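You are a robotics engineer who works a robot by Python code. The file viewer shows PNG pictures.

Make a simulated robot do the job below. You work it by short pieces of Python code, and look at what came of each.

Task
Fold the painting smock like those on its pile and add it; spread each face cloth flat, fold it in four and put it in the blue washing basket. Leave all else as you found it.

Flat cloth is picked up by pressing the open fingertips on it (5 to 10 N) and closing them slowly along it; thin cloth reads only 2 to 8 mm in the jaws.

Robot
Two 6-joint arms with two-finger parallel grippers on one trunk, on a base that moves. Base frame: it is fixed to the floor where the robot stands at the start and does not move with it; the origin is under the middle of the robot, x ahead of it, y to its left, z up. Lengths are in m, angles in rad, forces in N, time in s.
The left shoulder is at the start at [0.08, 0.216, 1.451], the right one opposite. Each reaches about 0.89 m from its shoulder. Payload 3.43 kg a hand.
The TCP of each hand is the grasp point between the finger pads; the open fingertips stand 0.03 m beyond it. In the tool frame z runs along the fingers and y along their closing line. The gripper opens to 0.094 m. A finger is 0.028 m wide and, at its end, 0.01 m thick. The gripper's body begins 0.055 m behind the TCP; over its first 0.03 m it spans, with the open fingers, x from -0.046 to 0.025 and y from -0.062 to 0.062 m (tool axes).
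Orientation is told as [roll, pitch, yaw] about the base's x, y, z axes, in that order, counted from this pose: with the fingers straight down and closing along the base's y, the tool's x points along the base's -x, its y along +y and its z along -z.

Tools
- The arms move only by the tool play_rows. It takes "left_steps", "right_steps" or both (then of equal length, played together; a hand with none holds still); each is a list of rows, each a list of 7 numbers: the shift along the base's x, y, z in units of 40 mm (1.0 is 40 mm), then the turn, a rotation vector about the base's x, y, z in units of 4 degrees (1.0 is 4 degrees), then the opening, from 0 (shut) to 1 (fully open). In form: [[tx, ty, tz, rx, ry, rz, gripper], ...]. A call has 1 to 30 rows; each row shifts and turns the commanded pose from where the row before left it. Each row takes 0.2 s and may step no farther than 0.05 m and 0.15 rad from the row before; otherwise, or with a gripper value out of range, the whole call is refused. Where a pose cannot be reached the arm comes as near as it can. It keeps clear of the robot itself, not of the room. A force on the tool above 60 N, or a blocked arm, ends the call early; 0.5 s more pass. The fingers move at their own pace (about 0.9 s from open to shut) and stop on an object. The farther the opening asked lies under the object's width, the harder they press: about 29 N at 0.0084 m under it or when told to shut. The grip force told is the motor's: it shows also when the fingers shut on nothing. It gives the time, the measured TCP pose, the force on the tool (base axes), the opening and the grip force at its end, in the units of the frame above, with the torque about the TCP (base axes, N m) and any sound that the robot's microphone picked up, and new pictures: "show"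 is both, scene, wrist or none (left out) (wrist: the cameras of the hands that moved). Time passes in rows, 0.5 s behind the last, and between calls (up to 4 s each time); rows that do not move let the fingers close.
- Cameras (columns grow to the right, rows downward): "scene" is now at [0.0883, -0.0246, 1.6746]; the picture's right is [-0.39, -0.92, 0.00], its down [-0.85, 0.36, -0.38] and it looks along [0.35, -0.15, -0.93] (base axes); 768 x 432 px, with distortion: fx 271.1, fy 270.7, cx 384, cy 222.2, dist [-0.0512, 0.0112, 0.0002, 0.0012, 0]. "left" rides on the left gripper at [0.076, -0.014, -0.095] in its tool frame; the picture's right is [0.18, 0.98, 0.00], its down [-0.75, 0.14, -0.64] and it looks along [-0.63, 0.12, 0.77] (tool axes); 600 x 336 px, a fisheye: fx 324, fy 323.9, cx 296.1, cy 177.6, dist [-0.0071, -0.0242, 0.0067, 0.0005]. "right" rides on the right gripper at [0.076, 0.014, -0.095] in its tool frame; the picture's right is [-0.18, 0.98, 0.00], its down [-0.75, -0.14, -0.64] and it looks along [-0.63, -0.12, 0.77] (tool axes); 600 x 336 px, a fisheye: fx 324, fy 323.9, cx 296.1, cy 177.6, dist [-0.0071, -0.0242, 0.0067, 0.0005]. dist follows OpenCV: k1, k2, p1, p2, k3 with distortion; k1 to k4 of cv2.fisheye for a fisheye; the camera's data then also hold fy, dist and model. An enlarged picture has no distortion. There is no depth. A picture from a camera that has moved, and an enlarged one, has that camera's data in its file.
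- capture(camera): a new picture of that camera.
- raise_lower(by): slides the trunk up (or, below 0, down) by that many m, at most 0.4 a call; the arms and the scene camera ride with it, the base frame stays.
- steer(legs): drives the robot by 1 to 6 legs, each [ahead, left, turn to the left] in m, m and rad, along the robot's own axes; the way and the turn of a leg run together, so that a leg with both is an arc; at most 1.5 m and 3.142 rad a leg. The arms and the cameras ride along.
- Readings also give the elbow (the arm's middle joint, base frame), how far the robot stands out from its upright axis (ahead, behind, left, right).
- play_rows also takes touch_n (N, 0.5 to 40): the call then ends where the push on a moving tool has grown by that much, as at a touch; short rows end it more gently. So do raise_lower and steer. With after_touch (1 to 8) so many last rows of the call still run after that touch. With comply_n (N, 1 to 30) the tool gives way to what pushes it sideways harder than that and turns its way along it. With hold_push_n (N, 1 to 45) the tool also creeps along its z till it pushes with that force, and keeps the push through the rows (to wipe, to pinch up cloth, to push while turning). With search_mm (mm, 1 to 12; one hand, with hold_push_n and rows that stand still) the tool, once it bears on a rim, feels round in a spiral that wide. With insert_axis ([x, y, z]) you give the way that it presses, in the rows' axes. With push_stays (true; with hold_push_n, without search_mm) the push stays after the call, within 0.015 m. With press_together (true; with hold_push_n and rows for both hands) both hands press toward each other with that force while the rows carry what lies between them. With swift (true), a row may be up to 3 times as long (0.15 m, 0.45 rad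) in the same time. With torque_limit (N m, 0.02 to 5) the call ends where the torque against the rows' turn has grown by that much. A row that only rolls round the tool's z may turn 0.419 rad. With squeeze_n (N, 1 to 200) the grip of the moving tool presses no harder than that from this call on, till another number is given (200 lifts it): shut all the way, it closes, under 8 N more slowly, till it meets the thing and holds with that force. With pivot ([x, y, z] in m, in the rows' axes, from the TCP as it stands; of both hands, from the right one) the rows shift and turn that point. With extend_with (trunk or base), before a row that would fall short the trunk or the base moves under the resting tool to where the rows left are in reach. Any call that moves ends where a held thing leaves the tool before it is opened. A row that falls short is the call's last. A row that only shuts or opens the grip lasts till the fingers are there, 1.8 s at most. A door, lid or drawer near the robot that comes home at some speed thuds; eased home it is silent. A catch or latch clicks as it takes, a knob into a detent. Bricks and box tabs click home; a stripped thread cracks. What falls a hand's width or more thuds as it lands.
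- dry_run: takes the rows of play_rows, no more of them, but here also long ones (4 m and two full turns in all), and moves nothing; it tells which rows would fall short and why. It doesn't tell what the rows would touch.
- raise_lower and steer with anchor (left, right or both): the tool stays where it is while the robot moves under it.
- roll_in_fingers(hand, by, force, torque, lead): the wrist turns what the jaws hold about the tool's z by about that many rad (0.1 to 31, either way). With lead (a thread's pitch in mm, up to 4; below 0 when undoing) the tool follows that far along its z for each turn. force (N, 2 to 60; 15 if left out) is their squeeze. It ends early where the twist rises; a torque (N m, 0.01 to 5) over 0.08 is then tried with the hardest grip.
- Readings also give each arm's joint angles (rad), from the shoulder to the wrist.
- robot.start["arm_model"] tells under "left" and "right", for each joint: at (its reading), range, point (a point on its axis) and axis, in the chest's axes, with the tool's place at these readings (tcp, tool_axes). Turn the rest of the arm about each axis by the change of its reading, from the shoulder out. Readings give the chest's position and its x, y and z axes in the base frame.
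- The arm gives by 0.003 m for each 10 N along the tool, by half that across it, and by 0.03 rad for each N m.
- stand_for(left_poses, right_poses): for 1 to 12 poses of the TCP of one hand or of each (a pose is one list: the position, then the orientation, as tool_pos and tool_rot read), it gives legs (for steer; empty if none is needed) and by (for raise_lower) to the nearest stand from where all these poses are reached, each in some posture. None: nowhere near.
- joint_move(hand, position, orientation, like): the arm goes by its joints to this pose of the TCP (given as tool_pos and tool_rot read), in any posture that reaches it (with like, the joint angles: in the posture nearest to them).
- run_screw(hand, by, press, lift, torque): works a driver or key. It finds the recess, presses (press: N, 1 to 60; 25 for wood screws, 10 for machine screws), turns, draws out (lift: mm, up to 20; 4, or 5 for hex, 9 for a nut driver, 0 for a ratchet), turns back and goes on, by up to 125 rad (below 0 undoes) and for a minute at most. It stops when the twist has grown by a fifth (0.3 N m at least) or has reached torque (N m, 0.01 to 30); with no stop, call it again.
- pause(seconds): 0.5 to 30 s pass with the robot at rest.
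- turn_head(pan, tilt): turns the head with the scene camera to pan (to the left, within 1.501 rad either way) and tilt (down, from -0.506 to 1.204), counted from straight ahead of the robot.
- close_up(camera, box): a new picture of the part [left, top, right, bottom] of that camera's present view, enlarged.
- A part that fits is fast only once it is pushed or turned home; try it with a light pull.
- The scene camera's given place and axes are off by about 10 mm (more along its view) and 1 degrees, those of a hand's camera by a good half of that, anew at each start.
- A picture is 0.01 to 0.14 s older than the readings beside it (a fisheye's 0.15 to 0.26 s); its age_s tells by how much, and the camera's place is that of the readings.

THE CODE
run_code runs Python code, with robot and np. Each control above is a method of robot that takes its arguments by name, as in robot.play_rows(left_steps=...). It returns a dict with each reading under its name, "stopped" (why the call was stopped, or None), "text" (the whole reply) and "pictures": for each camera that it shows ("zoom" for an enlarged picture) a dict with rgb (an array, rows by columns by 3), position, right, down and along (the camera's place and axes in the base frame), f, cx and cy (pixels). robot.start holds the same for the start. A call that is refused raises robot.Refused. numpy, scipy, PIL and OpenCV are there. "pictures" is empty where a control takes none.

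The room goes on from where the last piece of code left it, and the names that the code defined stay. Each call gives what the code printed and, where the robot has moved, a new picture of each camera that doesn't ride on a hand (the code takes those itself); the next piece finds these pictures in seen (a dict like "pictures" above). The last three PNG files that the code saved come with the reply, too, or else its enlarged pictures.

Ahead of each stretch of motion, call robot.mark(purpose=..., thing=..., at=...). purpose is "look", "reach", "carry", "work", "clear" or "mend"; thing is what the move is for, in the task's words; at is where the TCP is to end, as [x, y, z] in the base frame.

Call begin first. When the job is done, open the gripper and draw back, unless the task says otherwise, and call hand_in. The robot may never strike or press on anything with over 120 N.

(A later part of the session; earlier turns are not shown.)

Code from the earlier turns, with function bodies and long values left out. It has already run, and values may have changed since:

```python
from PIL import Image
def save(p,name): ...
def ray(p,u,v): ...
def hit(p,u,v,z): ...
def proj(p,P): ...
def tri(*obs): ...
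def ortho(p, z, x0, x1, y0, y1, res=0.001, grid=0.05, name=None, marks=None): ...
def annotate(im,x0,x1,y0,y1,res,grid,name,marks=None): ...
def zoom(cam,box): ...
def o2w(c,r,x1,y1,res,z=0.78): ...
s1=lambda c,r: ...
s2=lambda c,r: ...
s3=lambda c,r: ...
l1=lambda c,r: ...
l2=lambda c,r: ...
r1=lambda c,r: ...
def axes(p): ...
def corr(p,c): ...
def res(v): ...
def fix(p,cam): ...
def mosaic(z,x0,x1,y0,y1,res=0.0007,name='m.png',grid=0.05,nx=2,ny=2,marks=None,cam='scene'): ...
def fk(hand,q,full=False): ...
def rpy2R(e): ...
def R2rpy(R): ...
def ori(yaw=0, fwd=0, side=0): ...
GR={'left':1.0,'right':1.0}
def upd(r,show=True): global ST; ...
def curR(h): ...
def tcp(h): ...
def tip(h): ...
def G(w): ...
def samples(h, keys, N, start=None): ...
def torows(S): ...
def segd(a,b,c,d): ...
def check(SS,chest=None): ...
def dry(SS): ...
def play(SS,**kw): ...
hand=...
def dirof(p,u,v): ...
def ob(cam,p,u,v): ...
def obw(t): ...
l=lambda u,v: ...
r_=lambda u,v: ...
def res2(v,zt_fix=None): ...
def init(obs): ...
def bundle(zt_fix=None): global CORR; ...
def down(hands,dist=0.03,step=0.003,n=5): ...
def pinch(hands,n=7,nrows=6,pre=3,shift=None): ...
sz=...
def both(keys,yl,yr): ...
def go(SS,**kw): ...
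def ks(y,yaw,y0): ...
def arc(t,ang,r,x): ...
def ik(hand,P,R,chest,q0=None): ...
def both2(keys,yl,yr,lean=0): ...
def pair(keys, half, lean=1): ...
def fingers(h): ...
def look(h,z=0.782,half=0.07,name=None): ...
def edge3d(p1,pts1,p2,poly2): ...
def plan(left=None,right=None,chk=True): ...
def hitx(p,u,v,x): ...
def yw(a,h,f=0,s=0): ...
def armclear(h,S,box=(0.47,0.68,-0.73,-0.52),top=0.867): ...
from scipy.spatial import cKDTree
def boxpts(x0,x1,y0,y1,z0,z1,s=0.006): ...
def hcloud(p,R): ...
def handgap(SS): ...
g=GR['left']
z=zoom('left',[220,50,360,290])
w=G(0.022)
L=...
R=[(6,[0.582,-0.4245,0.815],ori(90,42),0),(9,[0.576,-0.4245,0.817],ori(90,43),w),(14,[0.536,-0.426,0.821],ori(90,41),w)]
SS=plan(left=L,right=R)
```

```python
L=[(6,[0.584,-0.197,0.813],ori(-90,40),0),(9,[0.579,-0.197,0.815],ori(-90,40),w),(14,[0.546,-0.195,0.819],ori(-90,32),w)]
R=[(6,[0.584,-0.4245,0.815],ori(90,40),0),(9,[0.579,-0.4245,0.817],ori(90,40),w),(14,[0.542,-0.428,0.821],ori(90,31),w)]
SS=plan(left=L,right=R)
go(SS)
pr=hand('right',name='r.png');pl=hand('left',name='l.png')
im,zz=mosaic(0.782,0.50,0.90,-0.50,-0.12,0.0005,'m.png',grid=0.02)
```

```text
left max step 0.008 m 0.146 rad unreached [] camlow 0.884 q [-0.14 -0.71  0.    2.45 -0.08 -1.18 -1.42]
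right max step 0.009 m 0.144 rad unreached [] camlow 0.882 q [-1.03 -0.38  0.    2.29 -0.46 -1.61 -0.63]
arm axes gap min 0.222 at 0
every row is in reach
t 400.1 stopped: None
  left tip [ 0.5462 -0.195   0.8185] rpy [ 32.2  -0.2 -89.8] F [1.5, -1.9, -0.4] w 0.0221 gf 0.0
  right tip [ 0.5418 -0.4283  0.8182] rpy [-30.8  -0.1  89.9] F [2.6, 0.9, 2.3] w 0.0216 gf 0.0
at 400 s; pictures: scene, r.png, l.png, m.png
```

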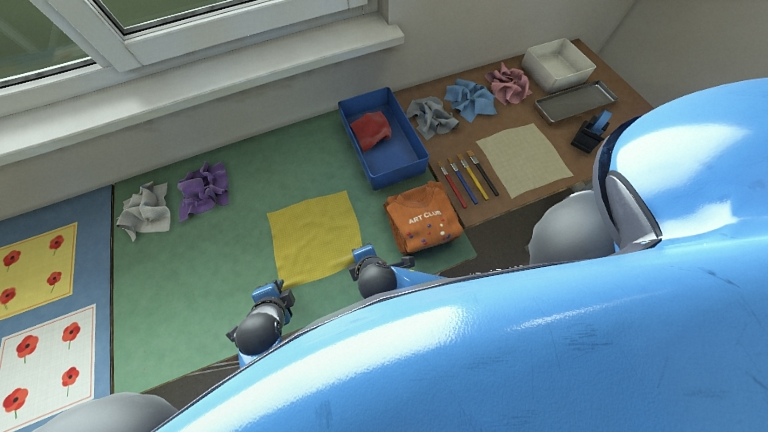

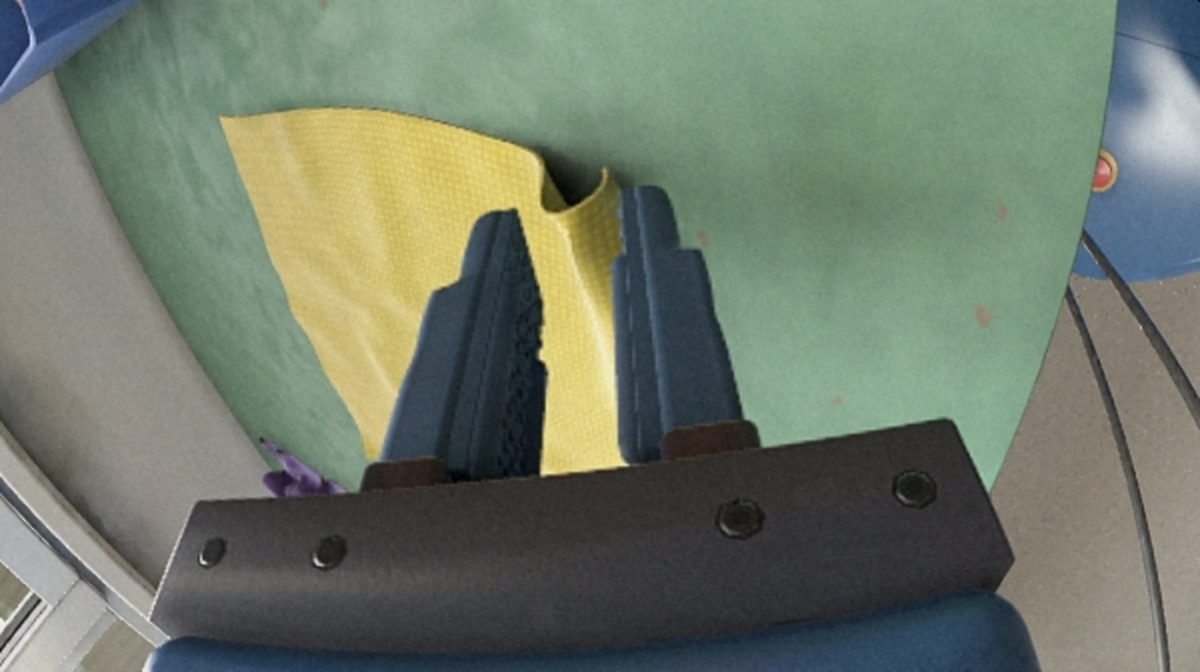

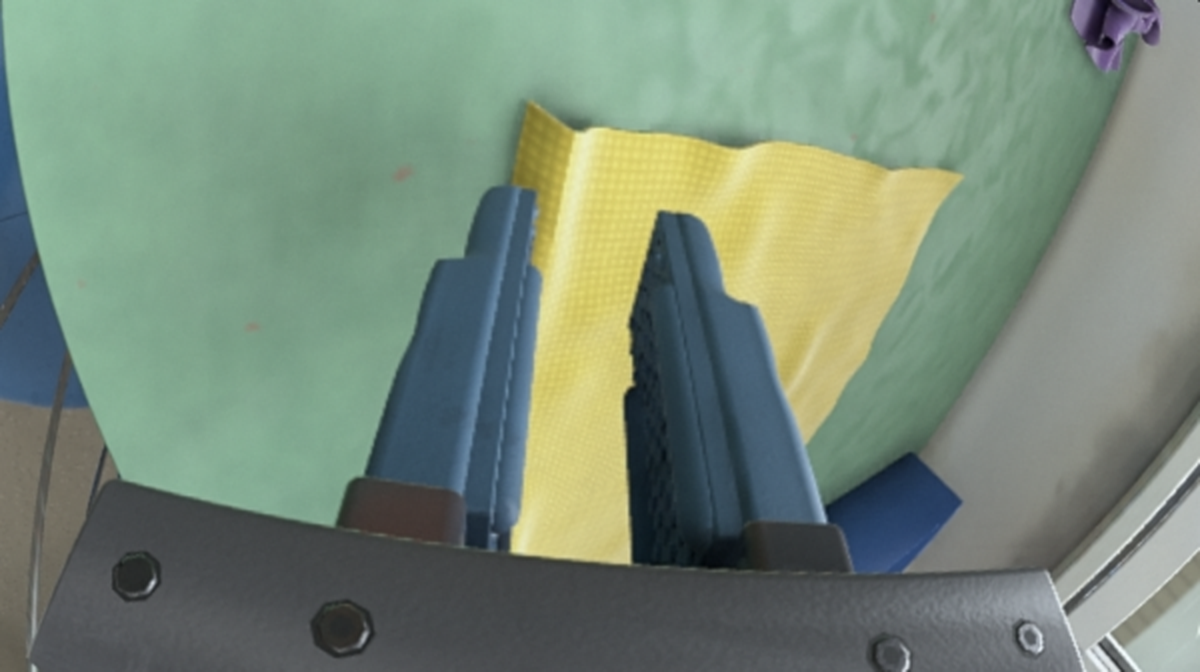

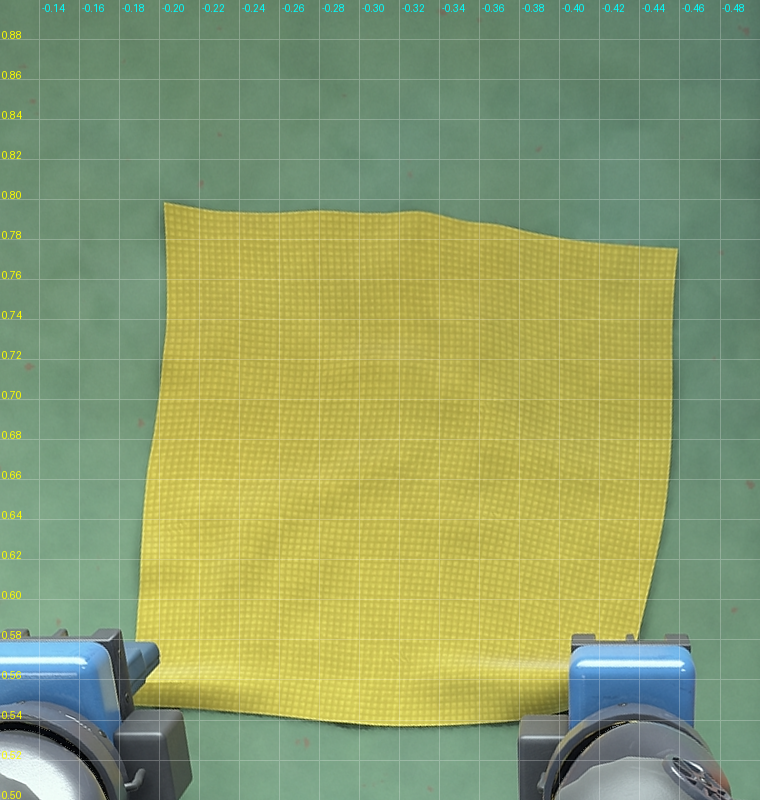

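```python
PL=fix(pl,'left');PR=fix(pr,'right')
print('near left',hit(PL,528/2,100/2,0.781),'far left',hit(PL,963/2,176/2,0.781))
print('near right',hit(PR,604/2,168/2,0.781),'foot',hit(PR,538/2,152/2,0.782),'far right',hit(PR,219/2,116/2,0.781))
ortho(PR,0.781,0.50,0.82,-0.50,-0.36,0.0004,0.02,'or.png');ortho(PL,0.781,0.50,0.82,-0.28,-0.14,0.0004,0.02,'ol.png')
```

```text
near left [ 0.54891532 -0.17461983  0.781     ] far left [ 0.81047495 -0.2057709   0.781     ]
near right [ 0.55548221 -0.4296606   0.781     ] foot [ 0.5763542  -0.43406142  0.782     ] far right [ 0.76762532 -0.45580859  0.781     ]
at 400 s; pictures: or.png, ol.png
```

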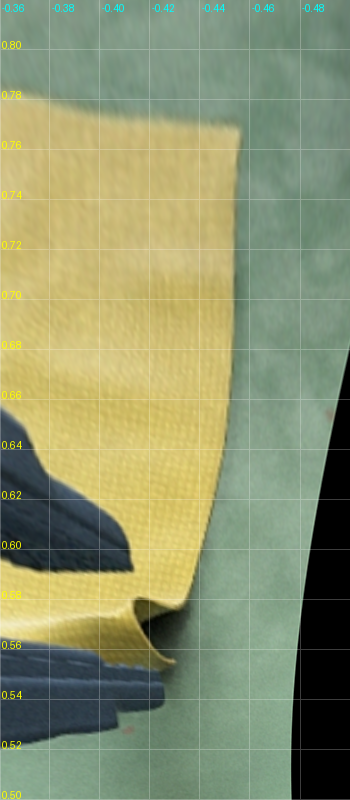

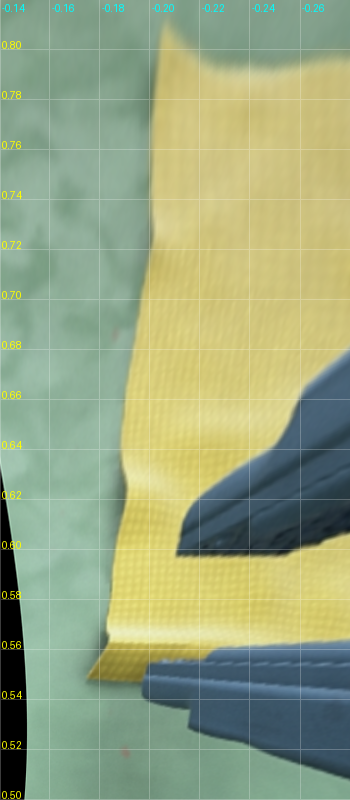

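```python
def midpinch(pl_,pr_,thing,w=G(0.032)):
    pl_=np.array(pl_);pr_=np.array(pr_);d=pl_-pr_;a=-np.degrees(np.arctan2(d[0],d[1]))
    K={}
    for h,p in(('left',pl_),('right',pr_)):
        t0=tip(h);m=t0[:2]+0.62*(p-t0[:2])
        K[h]=[(5,[*m,0.817],yw(a*0.7,h,12),w),(8,[p[0]-0.002,p[1],0.797],yw(a,h,2),w),(10,[*p,0.7845],yw(a,h),w)]
    SS=plan(**K)
    robot.mark(purpose='reach',thing=thing,at=[*pr_.round(3).tolist(),0.811])
    go(SS)
    pinch(['left','right'],n=7,nrows=5,pre=2)
    return a
a=midpinch((0.667,-0.209),(0.645,-0.434),'yellow face cloth')
pr=hand('right',name='r.png');pl=hand('left',name='l.png')
im,zz=mosaic(0.782,0.50,0.90,-0.50,-0.12,0.0005,'m.png',grid=0.02)
```

```text
left max step 0.023 m 0.094 rad unreached [] camlow 0.884 q [-0.08  0.02  0.    1.91  0.   -1.94 -1.59]
right max step 0.019 m 0.088 rad unreached [] camlow 0.884 q [-0.49  0.08  0.    1.85  0.   -1.93 -0.98]
arm axes gap min 0.226 at 8
every row is in reach
t 402.6 stopped: None
  left tip [ 0.6679 -0.2091  0.7846] rpy [  0.1   0.1 -95.7] F [-0.8, -1.2, 0.4] w 0.032 gf 0.0
  right tip [ 0.6449 -0.4344  0.7849] rpy [ 0.1  0.1 84.4] F [0.8, 1.2, -0.7] w 0.0315 gf 0.0
t 410.0 stopped: None
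  left tip [ 0.6675 -0.2092  0.7814] rpy [ -0.1   0.2 -95.7] F [1.4, 0.4, 7.5] w 0.0023 gf 26.3
  right tip [ 0.6454 -0.4337  0.7818] rpy [ 0.   0.2 84.4] F [-0.2, 1.7, 7.2] w 0.0018 gf 25.9
at 410 s; pictures: scene, r.png, l.png, m.png
```

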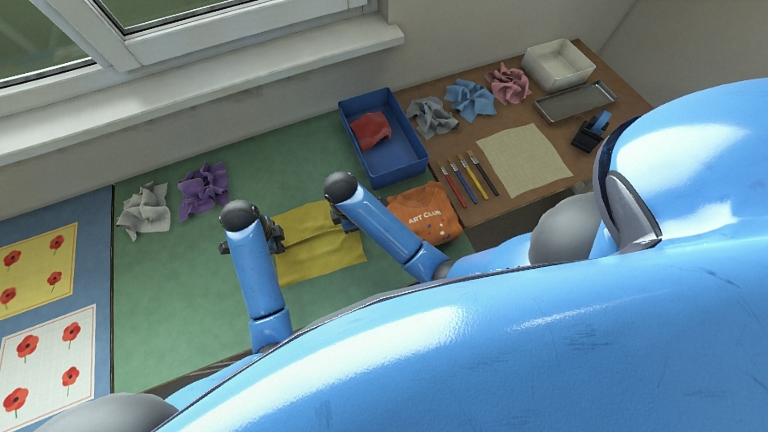

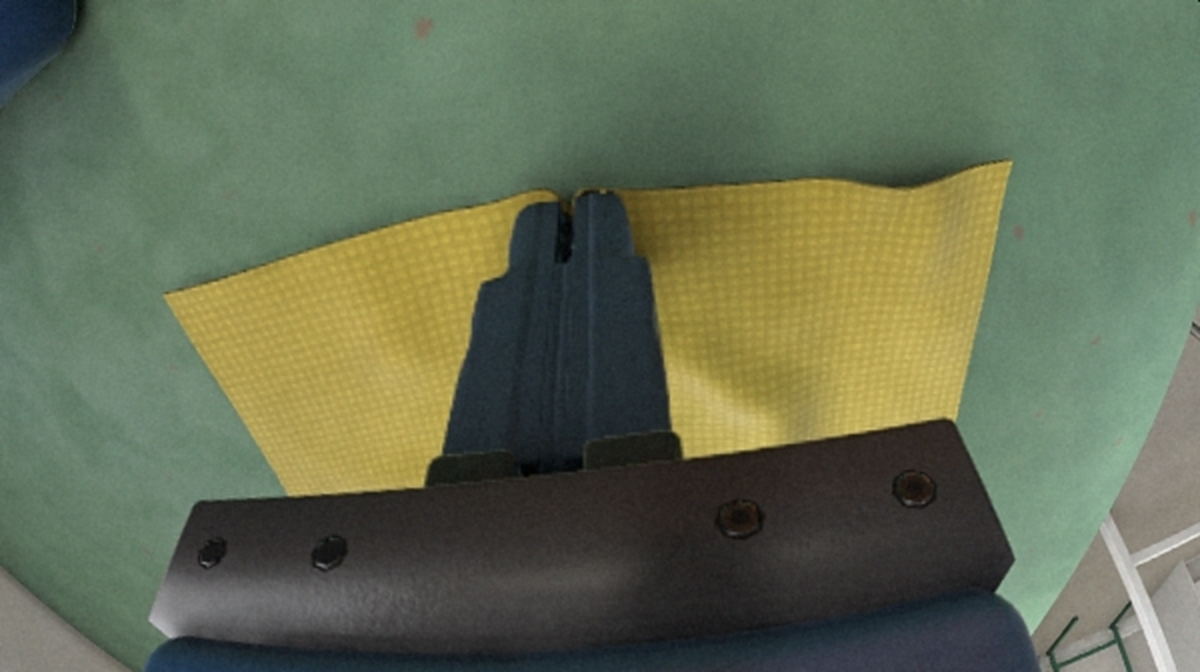

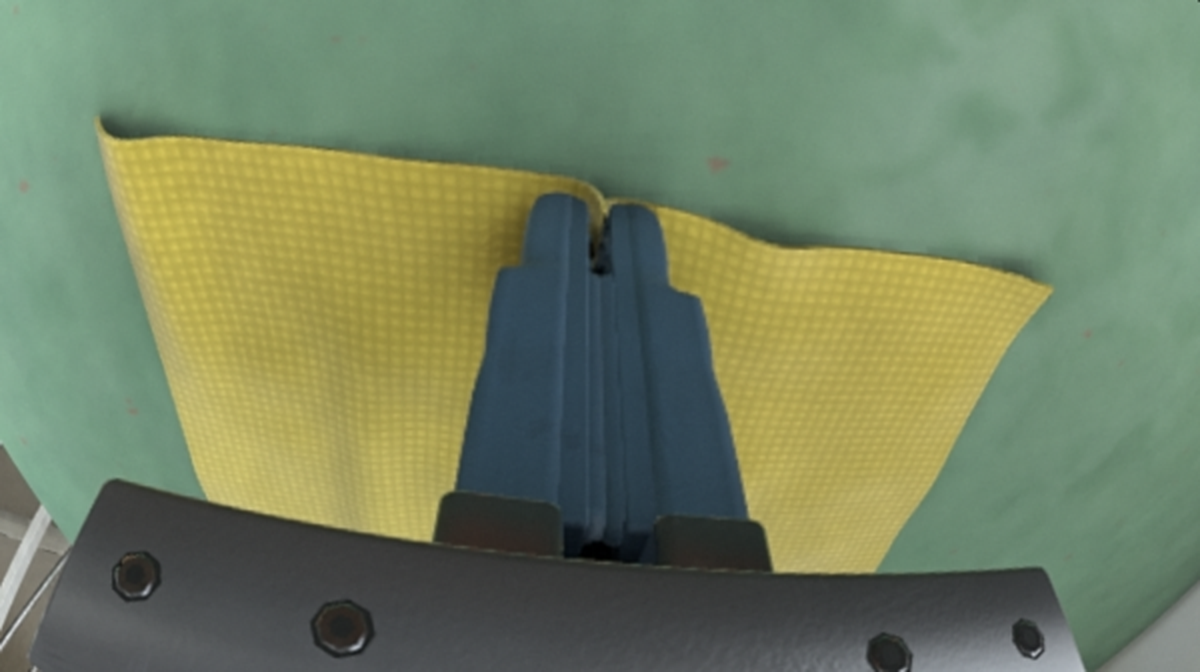

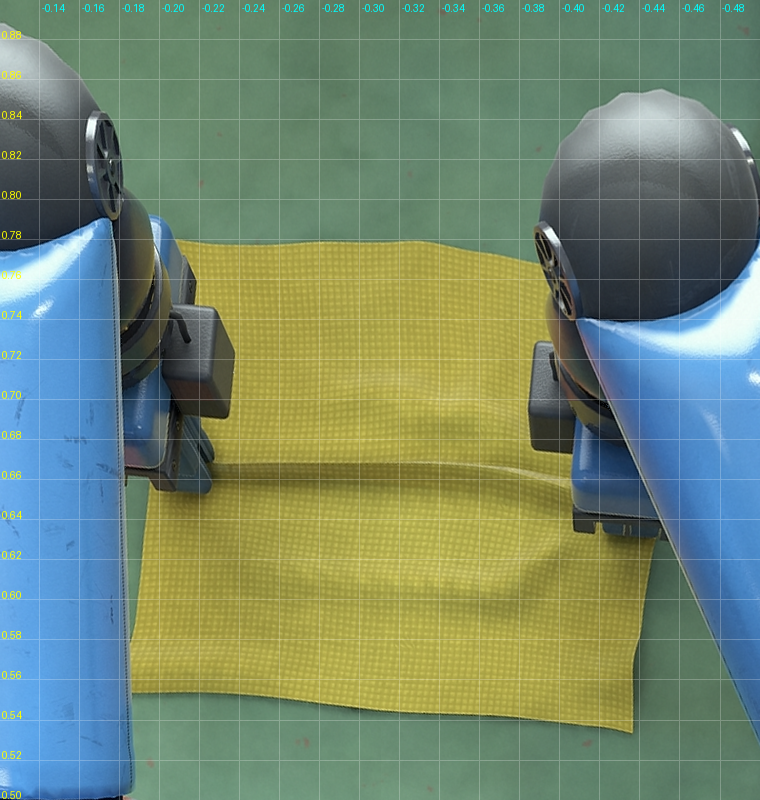

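```python
def fold1(thing,xe=0.60,ym=None):
    l,r_=tip('left'),tip('right');c=(l+r_)/2;d=l-r_;a=-np.degrees(np.arctan2(d[0],d[1]));half=np.linalg.norm(d[:2])/2
    ym=c[1] if ym is None else ym
    keys=[(3,c[0]+0.006,c[1],0.812,a*0.85,7,0),(7,c[0]+0.043,(c[1]+ym)/2,0.875,a*0.5,20,0),(12,xe+0.157,ym,0.928,0,32,0),
          (16,xe+0.137,ym,0.900,0,36,0),(20,xe+0.077,ym,0.838,0,42,0),(23,xe+0.03,ym,0.801,0,42,0),(26,xe,ym,0.7925,0,40,0)]
    SS=plan(**pair(keys,half+0.0012,lean=0))
    robot.mark(purpose='work',thing=thing,at=[round(xe-0.019,3),round(float(ym-half),3),0.815])
    go(SS)
fold1('yellow face cloth',xe=0.605)
pr=hand('right',name='r.png');pl=hand('left',name='l.png')
im,zz=mosaic(0.783,0.52,0.82,-0.50,-0.16,0.0004,'m.png',grid=0.02)
```

```text
left max step 0.025 m 0.061 rad unreached [] camlow 0.863 q [-0.19 -0.6   0.    2.26 -0.15 -0.97 -1.34]
right max step 0.025 m 0.061 rad unreached [] camlow 0.863 q [-0.89 -0.36  0.    2.12 -0.54 -1.31 -0.66]
arm axes gap min 0.224 at 0
every row is in reach
t 415.6 stopped: None
  left tip [ 0.6046 -0.2072  0.7892] rpy [ 40.   -0.2 -90.1] F [0.8, 0.4, 0.5] w 0.0023 gf 26.4
  right tip [ 0.605  -0.4362  0.7899] rpy [-40.1  -0.1  90.1] F [1.1, 3.6, 2.5] w 0.0018 gf 26.0
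at 416 s; pictures: scene, r.png, l.png, m.png
```

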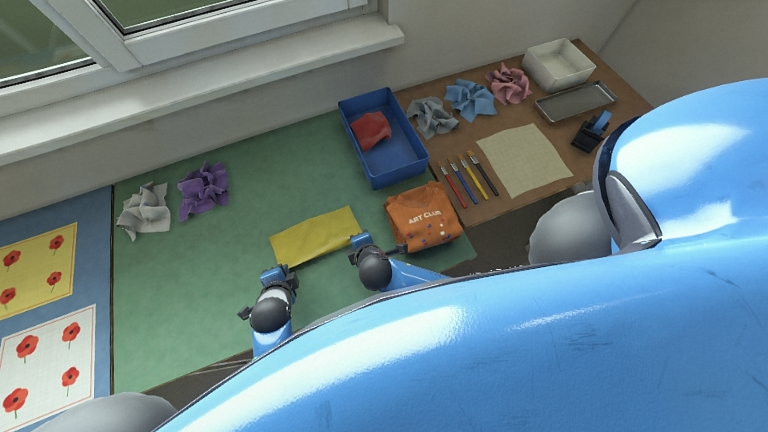

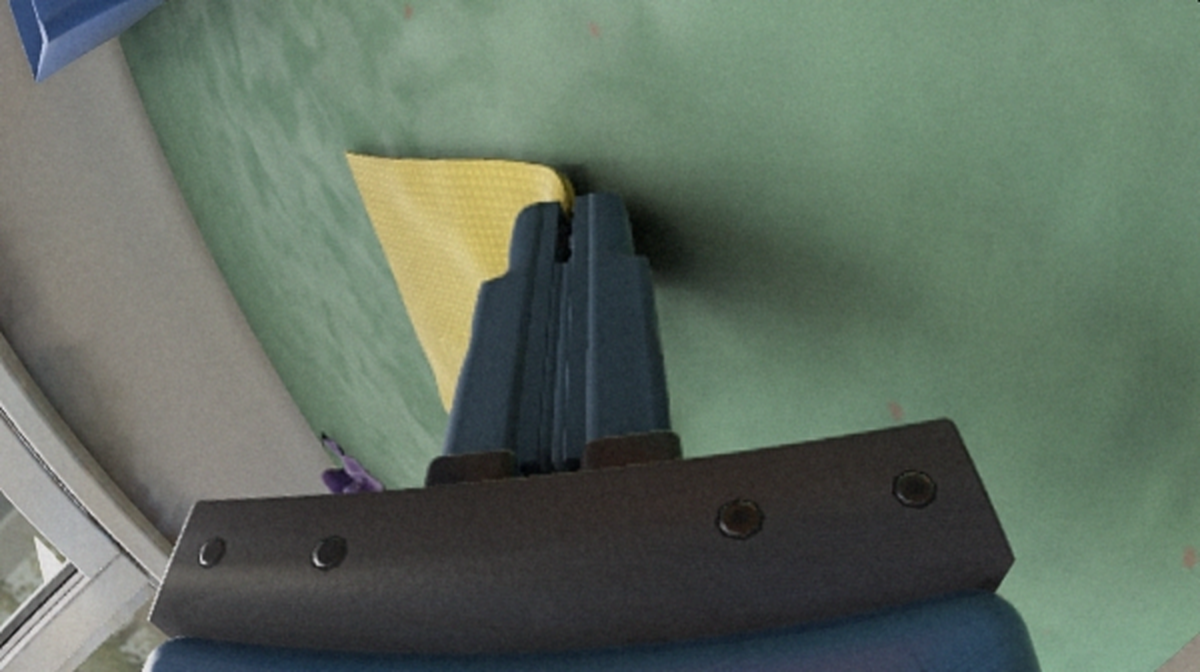

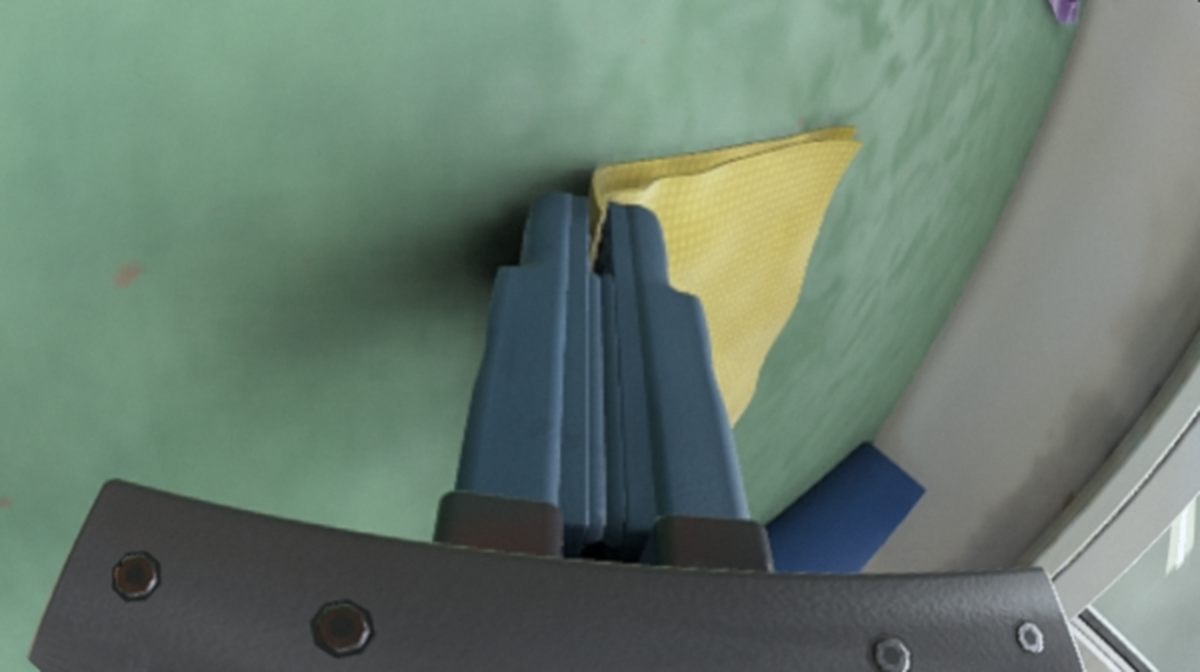

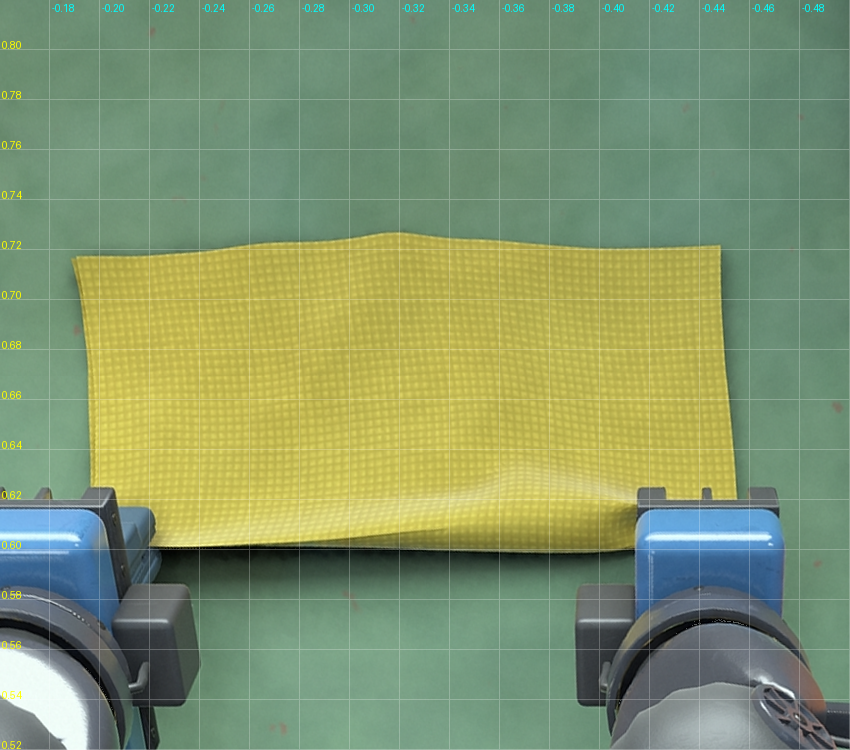

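```python
def tomid(cx,cy,yaw,thing,w2=G(0.075),lpark=(0.60,-0.125,0.835)):
    l,r_=tip('left'),tip('right');w=G(0.03)
    L=[(3,[l[0]-0.008,l[1],0.796],ori(-90,32),w),(5,[l[0]-0.026,l[1]+0.004,0.803],ori(-90,29),w),(10,[l[0]-0.022,(l[1]+2*lpark[1])/3,0.83],ori(-90,22),G(0.032)),(13,list(lpark),ori(-90,20),G(0.032))]
    R=[(3,[r_[0]-0.008,r_[1],0.796],ori(90,32),w),(5,[r_[0]-0.026,r_[1],0.803],ori(90,29),w),(9,[r_[0]-0.022,r_[1]+0.025,0.826],ori(66,19),w),
       (14,[cx-0.028,cy-0.028,0.822],ori(28,9),G(0.06)),(18,[cx-0.002,cy-0.002,0.802],ori(yaw+2,2.5),w2),(20,[cx,cy,0.7875],ori(yaw,0),w2)]
    SS=plan(left=L,right=R);handgap(SS)
    robot.mark(purpose='reach',thing=thing,at=[cx,cy,0.817])
    go(SS)
tomid(0.662,-0.3225,2,'yellow face cloth')
pr=hand('right',name='r.png')
PR=fix(pr,'right')
ortho(PR,0.784,0.54,0.76,-0.49,-0.17,0.0004,0.02,'or.png',marks=fingers('right'))
im,zz=mosaic(0.784,0.52,0.82,-0.50,-0.16,0.0004,'m.png',grid=0.02)
```

```text
left max step 0.014 m 0.060 rad unreached [] camlow 0.860 q [ 0.26 -0.34  0.    2.38  0.09 -1.69 -1.8 ]
right max step 0.020 m 0.145 rad unreached [] camlow 0.860 q [-0.69  0.29  0.    1.58  0.   -1.87  0.66]
arm axes gap min 0.217 at 18
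hand gap min 0.091 at 20
every row is in reach
t 420.0 stopped: None
  left tip [ 0.6003 -0.1247  0.8356] rpy [ 20.    0.2 -90.1] F [-1.7, -1.2, 0.3] w 0.0304 gf 0.0
  right tip [ 0.6621 -0.3224  0.7877] rpy [0.1 0.2 2. ] F [2.0, 1.7, 1.9] w 0.0754 gf 0.0
at 420 s; pictures: scene, r.png, or.png, m.png
```

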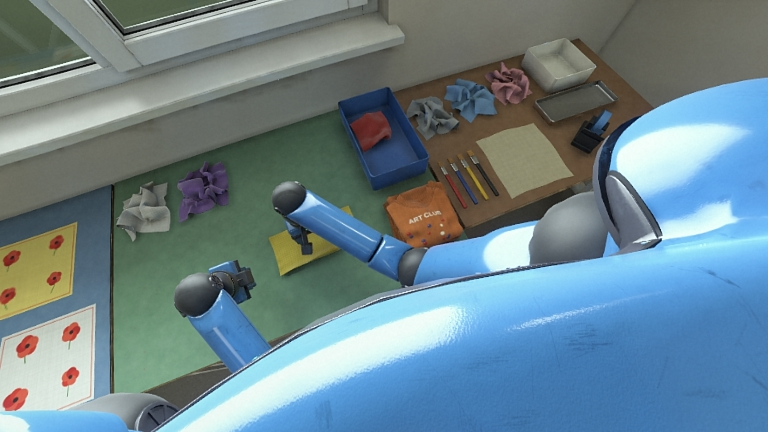

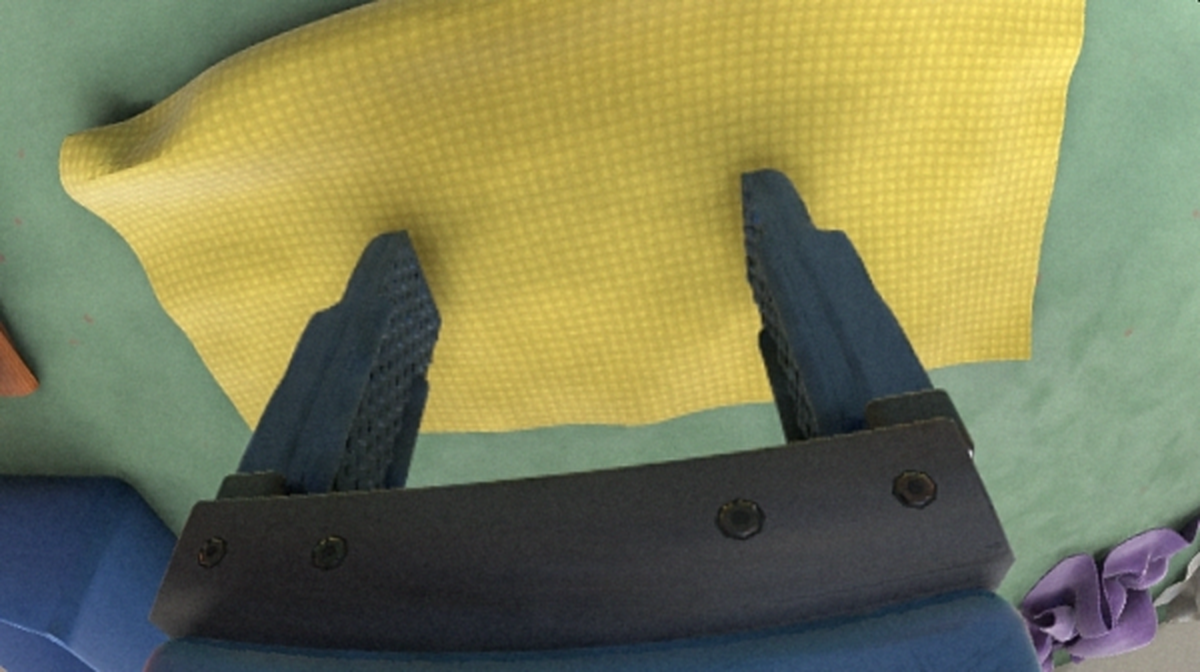

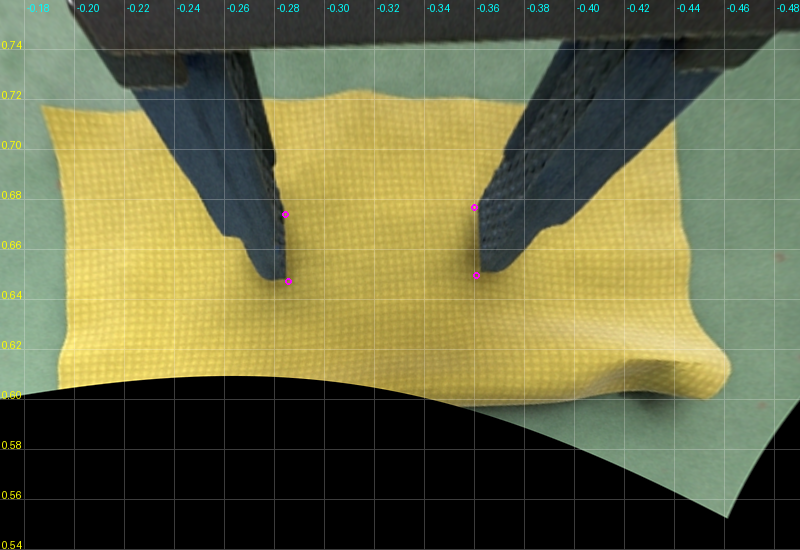

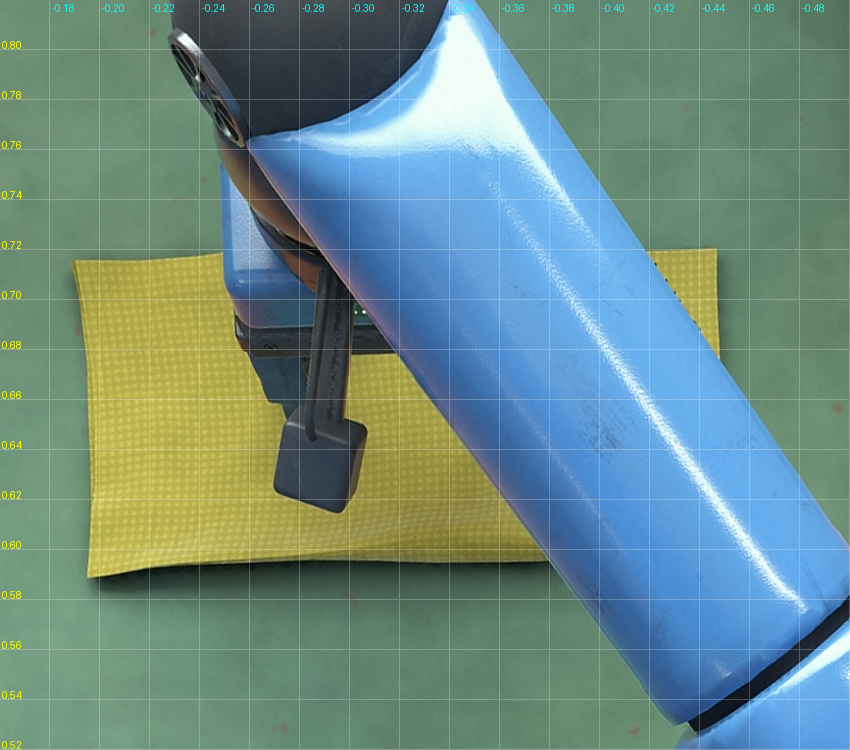

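```python
r=pinch(['right'],n=9,nrows=9,pre=2)
pr=hand('right',name='r.png');pl=hand('left',name='l.png')
im,zz=mosaic(0.784,0.52,0.82,-0.50,-0.16,0.0004,'m.png',grid=0.02)
```

```text
t 425.1 stopped: None
  left tip [ 0.5999 -0.1248  0.8357] rpy [ 20.    0.2 -90.1] F [-1.9, -1.2, 0.3] w 0.0304 gf 0.2
  right tip [ 0.6621 -0.3217  0.7824] rpy [ 0.1 -0.1  1.8] F [3.0, -0.1, 8.3] w 0.0104 gf 26.8
at 425 s; pictures: scene, r.png, l.png, m.png
```

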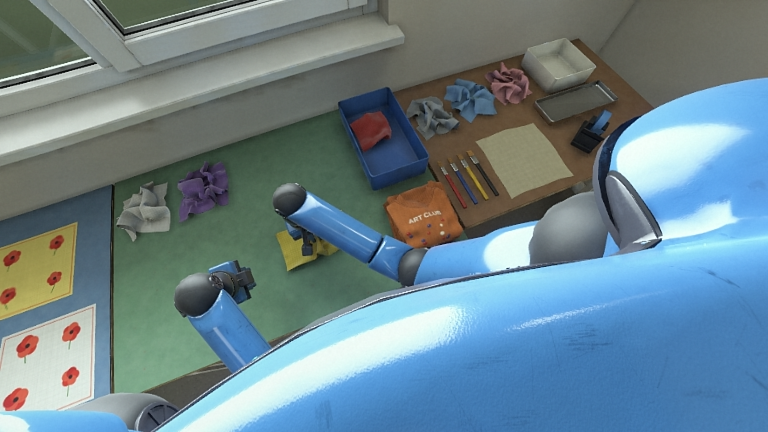

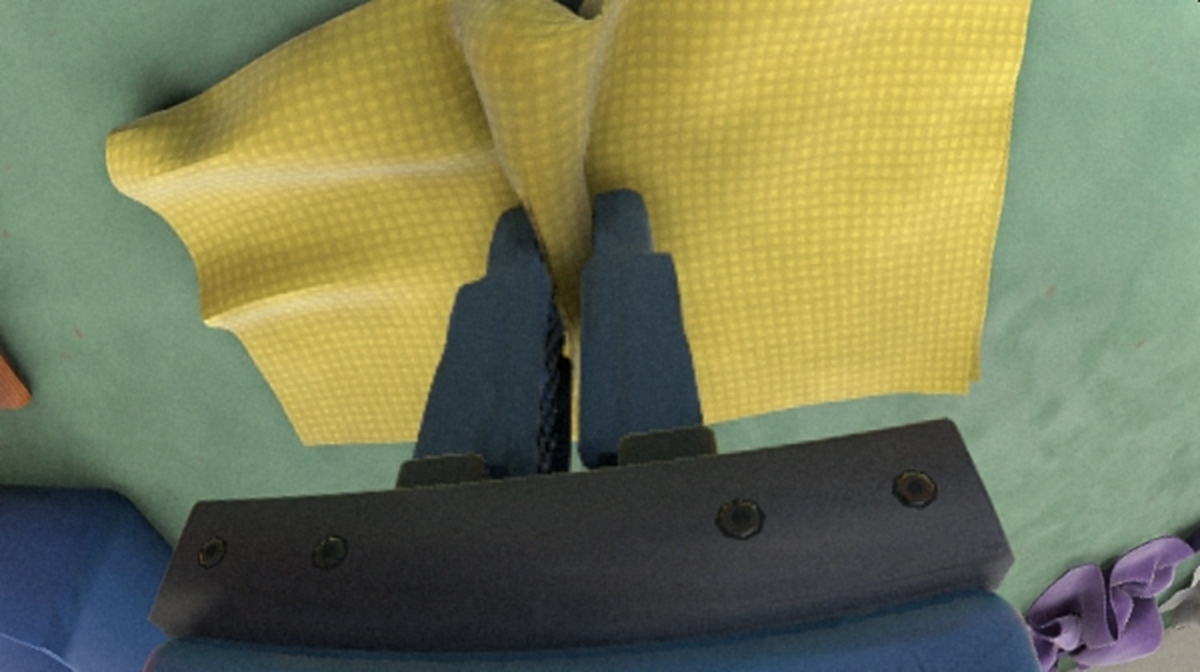

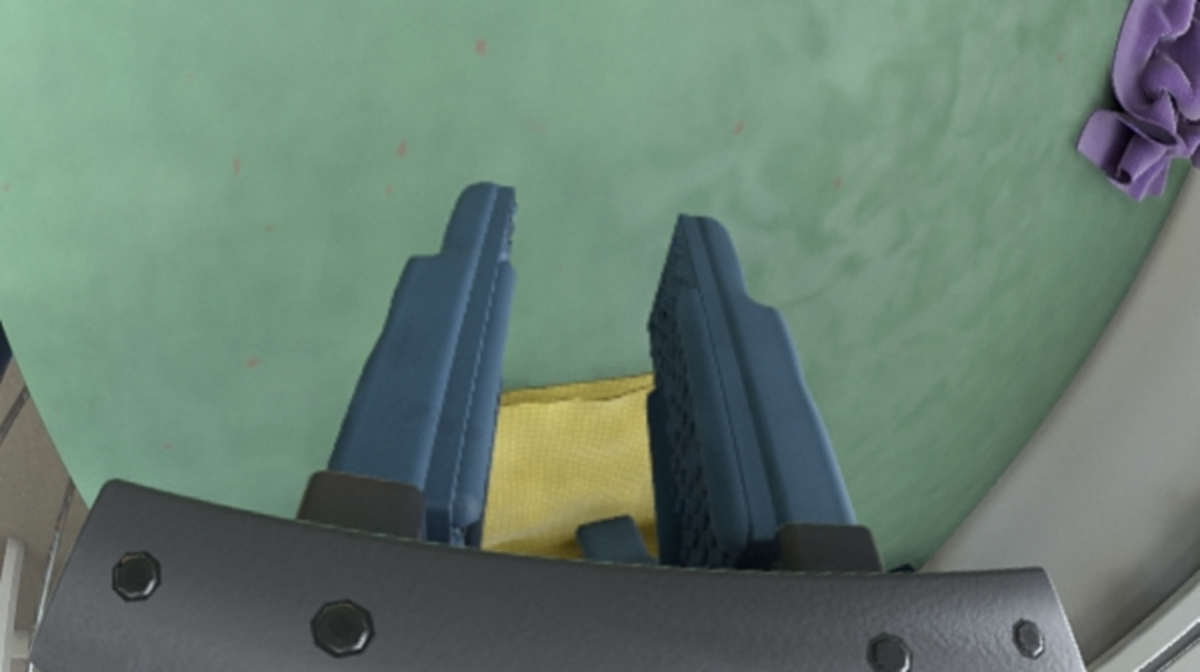

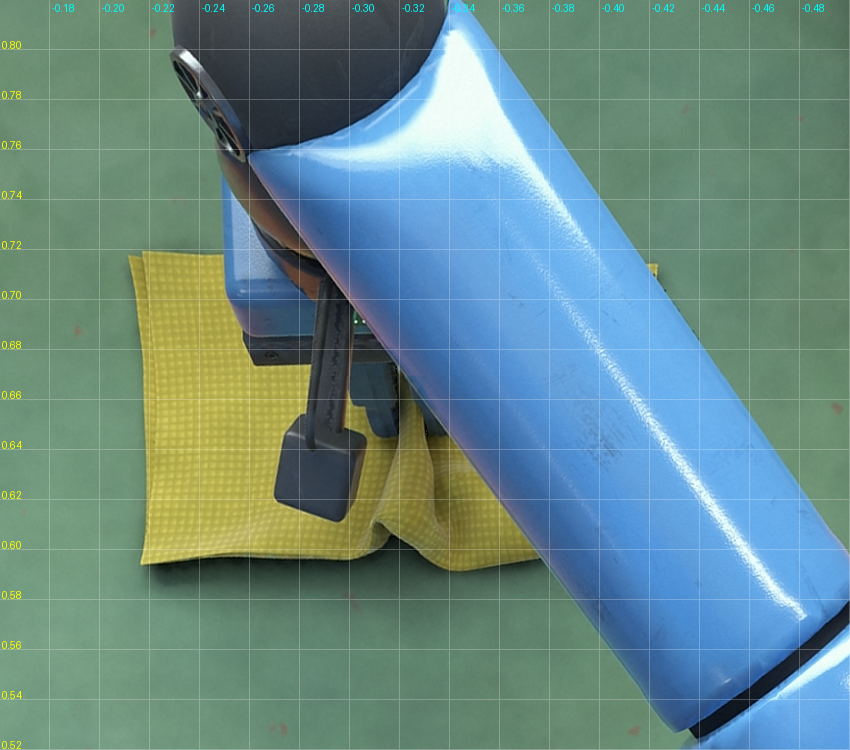

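```python
t0=tip('right')
R=[(4,[t0[0]+0.005,t0[1],0.83],ori(2,8),0),(8,[t0[0]+0.025,t0[1]-0.008,0.888],ori(12,19),0),(14,[0.75,-0.385,0.95],ori(53,30),0),(20,[0.815,-0.47,0.982],ori(90,34),0)]
SS=plan(right=R)
robot.mark(purpose='work',thing='yellow face cloth',at=[0.798,-0.47,1.007])
go(SS)
pr=hand('right',name='r.png')
ps=fix(robot.capture(camera='scene')['pictures']['scene'],'scene')
uv=proj(ps,[tip('right')-[0,0,0.04]])[0]
q=sz([uv[0]-56,uv[1]-32,uv[0]+56,uv[1]+32],'s1.png')
```

```text
left max step 0.000 m 0.000 rad unreached [] camlow 0.928 q [ 0.26 -0.34  0.    2.38  0.09 -1.7  -1.81]
right max step 0.024 m 0.142 rad unreached [] camlow 0.882 q [-0.36  0.33  0.    2.06 -0.21 -1.82 -1.32]
arm axes gap min 0.214 at 4
every row is in reach
t 429.5 stopped: None
  left tip [ 0.6003 -0.1247  0.8354] rpy [ 20.    0.2 -90.1] F [-2.9, -0.8, 1.1] w 0.0304 gf 0.1
  right tip [ 0.8148 -0.4709  0.9782] rpy [-34.    0.3  89.8] F [2.2, 1.3, 0.2] w 0.0036 gf 6.7
at 430 s; pictures: scene, r.png, s1.png
```

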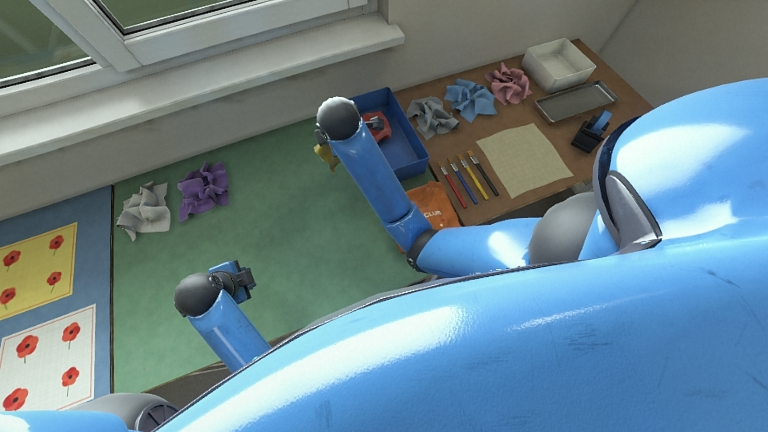

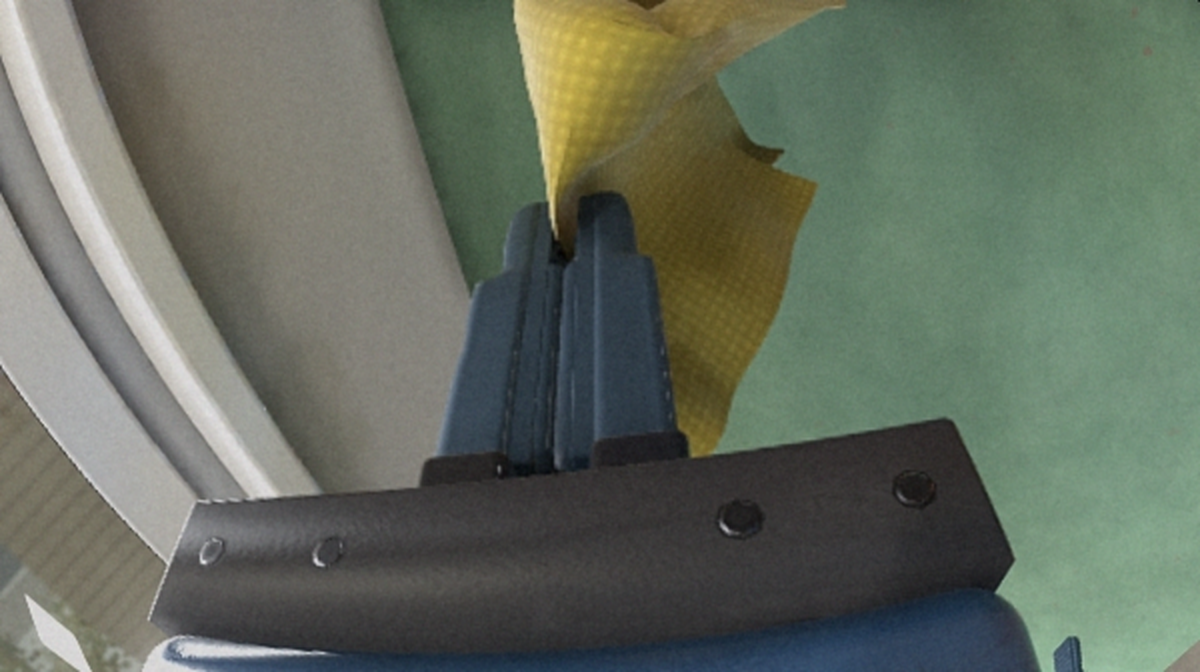

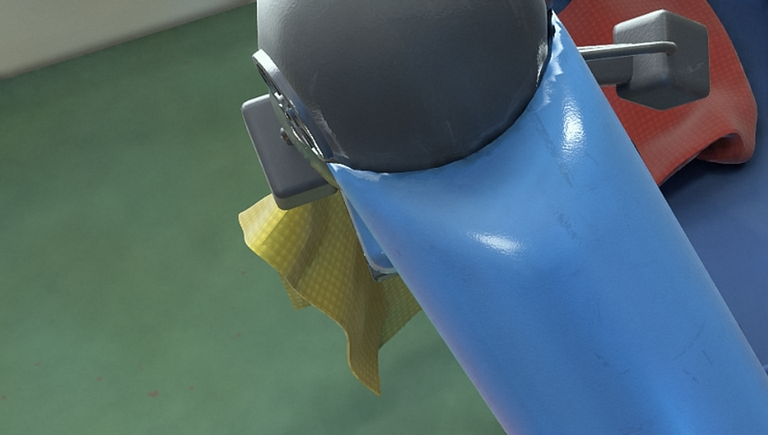

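```python
PR=fix(pr,'right')
for a_,b_ in [((379,394),(817,183)),((379,394),(783,150)),((295,308),(783,150))]: print(tri((q,*a_),(PR,b_[0]/2,b_[1]/2)))
for uv in [(238,214),(295,308),(379,394)]: print(hitx(q,*uv,0.80),hitx(q,*uv,0.82))
z=zoom('right',[230,0,430,230]);Image.fromarray(z['rgb']).save('rz.png')
def basketgap(S,rim=0.862):
    # distance of the hand's body to the basket's walls
    W=np.vstack([boxpts(0.742,0.75,-0.728,-0.54,0.79,rim,0.004),boxpts(1.058,1.07,-0.728,-0.54,0.79,rim,0.004),boxpts(0.742,1.07,-0.548,-0.54,0.79,rim,0.004),boxpts(0.742,1.07,-0.728,-0.72,0.79,rim,0.004),boxpts(1.05,1.08,-0.8,-0.4,0.96,1.02,0.008)])
    T=cKDTree(W);d=[T.query(hcloud(*s[:2]))[0].min() for s in S];print('hand to basket/sill min %.3f at %d'%(min(d),int(np.argmin(d))))
R=[(4,[0.852,-0.565,0.993],ori(90,34),0),(8,[0.878,-0.618,0.965],ori(90,30),0),(12,[0.893,-0.622,0.905],ori(90,24),0),(14,[0.882,-0.624,0.880],ori(90,22),0),(18,[0.835,-0.630,0.832],ori(90,18),0),(21,[0.806,-0.634,0.807],ori(90,14),0),(23,[0.796,-0.635,0.802],ori(90,12),0)]
SS=plan(right=R);armclear('right',SS['right']);basketgap(SS['right']);r=dry(SS)
```

```text
(array([ 0.7905, -0.4403,  0.8675]), [0.002, 0.002])
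(array([ 0.8117, -0.4403,  0.8402]), [0.0037, 0.0037])
(array([ 0.8209, -0.4342,  0.8722]), [0.0217, 0.0217])
[ 0.8    -0.4143  0.9887] [ 0.82   -0.414   0.9661]
[ 0.8    -0.4212  0.9264] [ 0.82   -0.4212  0.9013]
[ 0.8    -0.4418  0.8511] [ 0.82   -0.4427  0.8228]
left max step 0.000 m 0.000 rad unreached [] camlow 0.928 q [ 0.26 -0.34  0.    2.38  0.09 -1.69 -1.81]
right max step 0.034 m 0.028 rad unreached [] camlow 0.899 q [ 0.06  0.24  0.    1.67  0.01 -1.71 -1.62]
arm axes gap min 0.387 at 0
forearm axis to pile 0.098 (23, array([ 0.436, -0.618,  0.959]), array([ 0.747, -0.635,  1.032]))
hand to basket/sill min 0.003 at 23
every row is in reach
at 430 s; pictures: scene, rz.png
```

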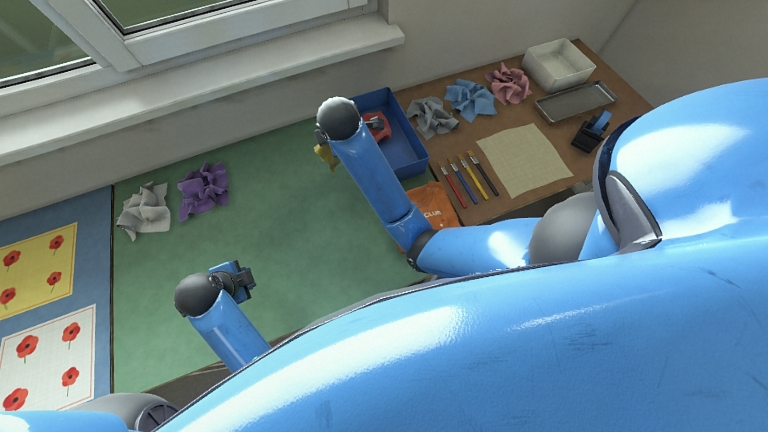

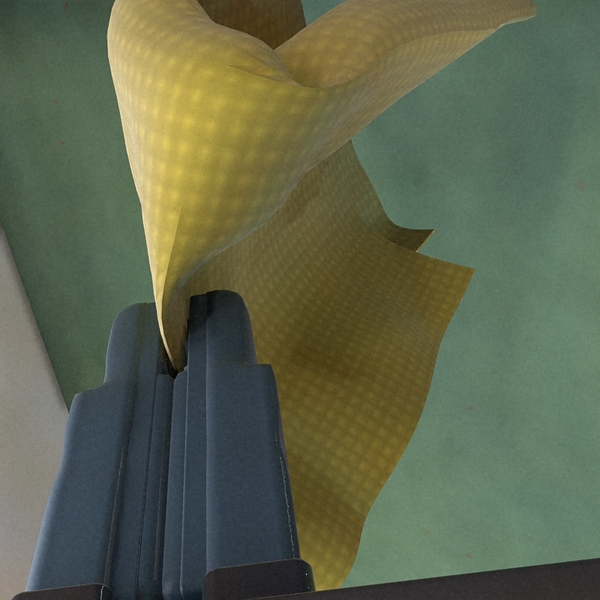

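```python
R=[(4,[0.855,-0.565,0.997],ori(90,32),0),(8,[0.895,-0.618,0.97],ori(90,22),0),(12,[0.918,-0.621,0.915],ori(90,10),0),(14,[0.908,-0.622,0.892],ori(90,8),0),(17,[0.872,-0.627,0.858],ori(90,8),0),(21,[0.829,-0.632,0.814],ori(90,10),0),(24,[0.812,-0.634,0.799],ori(90,11),0)]
SS=plan(right=R);armclear('right',SS['right']);basketgap(SS['right']);r=dry(SS)
```

```text
left max step 0.000 m 0.000 rad unreached [] camlow 0.928 q [ 0.26 -0.34  0.    2.38  0.09 -1.69 -1.81]
right max step 0.035 m 0.061 rad unreached [] camlow 0.897 q [ 0.05  0.3   0.    1.59  0.01 -1.7  -1.62]
arm axes gap min 0.387 at 0
forearm axis to pile 0.100 (24, array([ 0.454, -0.618,  0.966]), array([ 0.767, -0.634,  1.03 ]))
hand to basket/sill min 0.010 at 24
every row is in reach
at 430 s; pictures: scene
```

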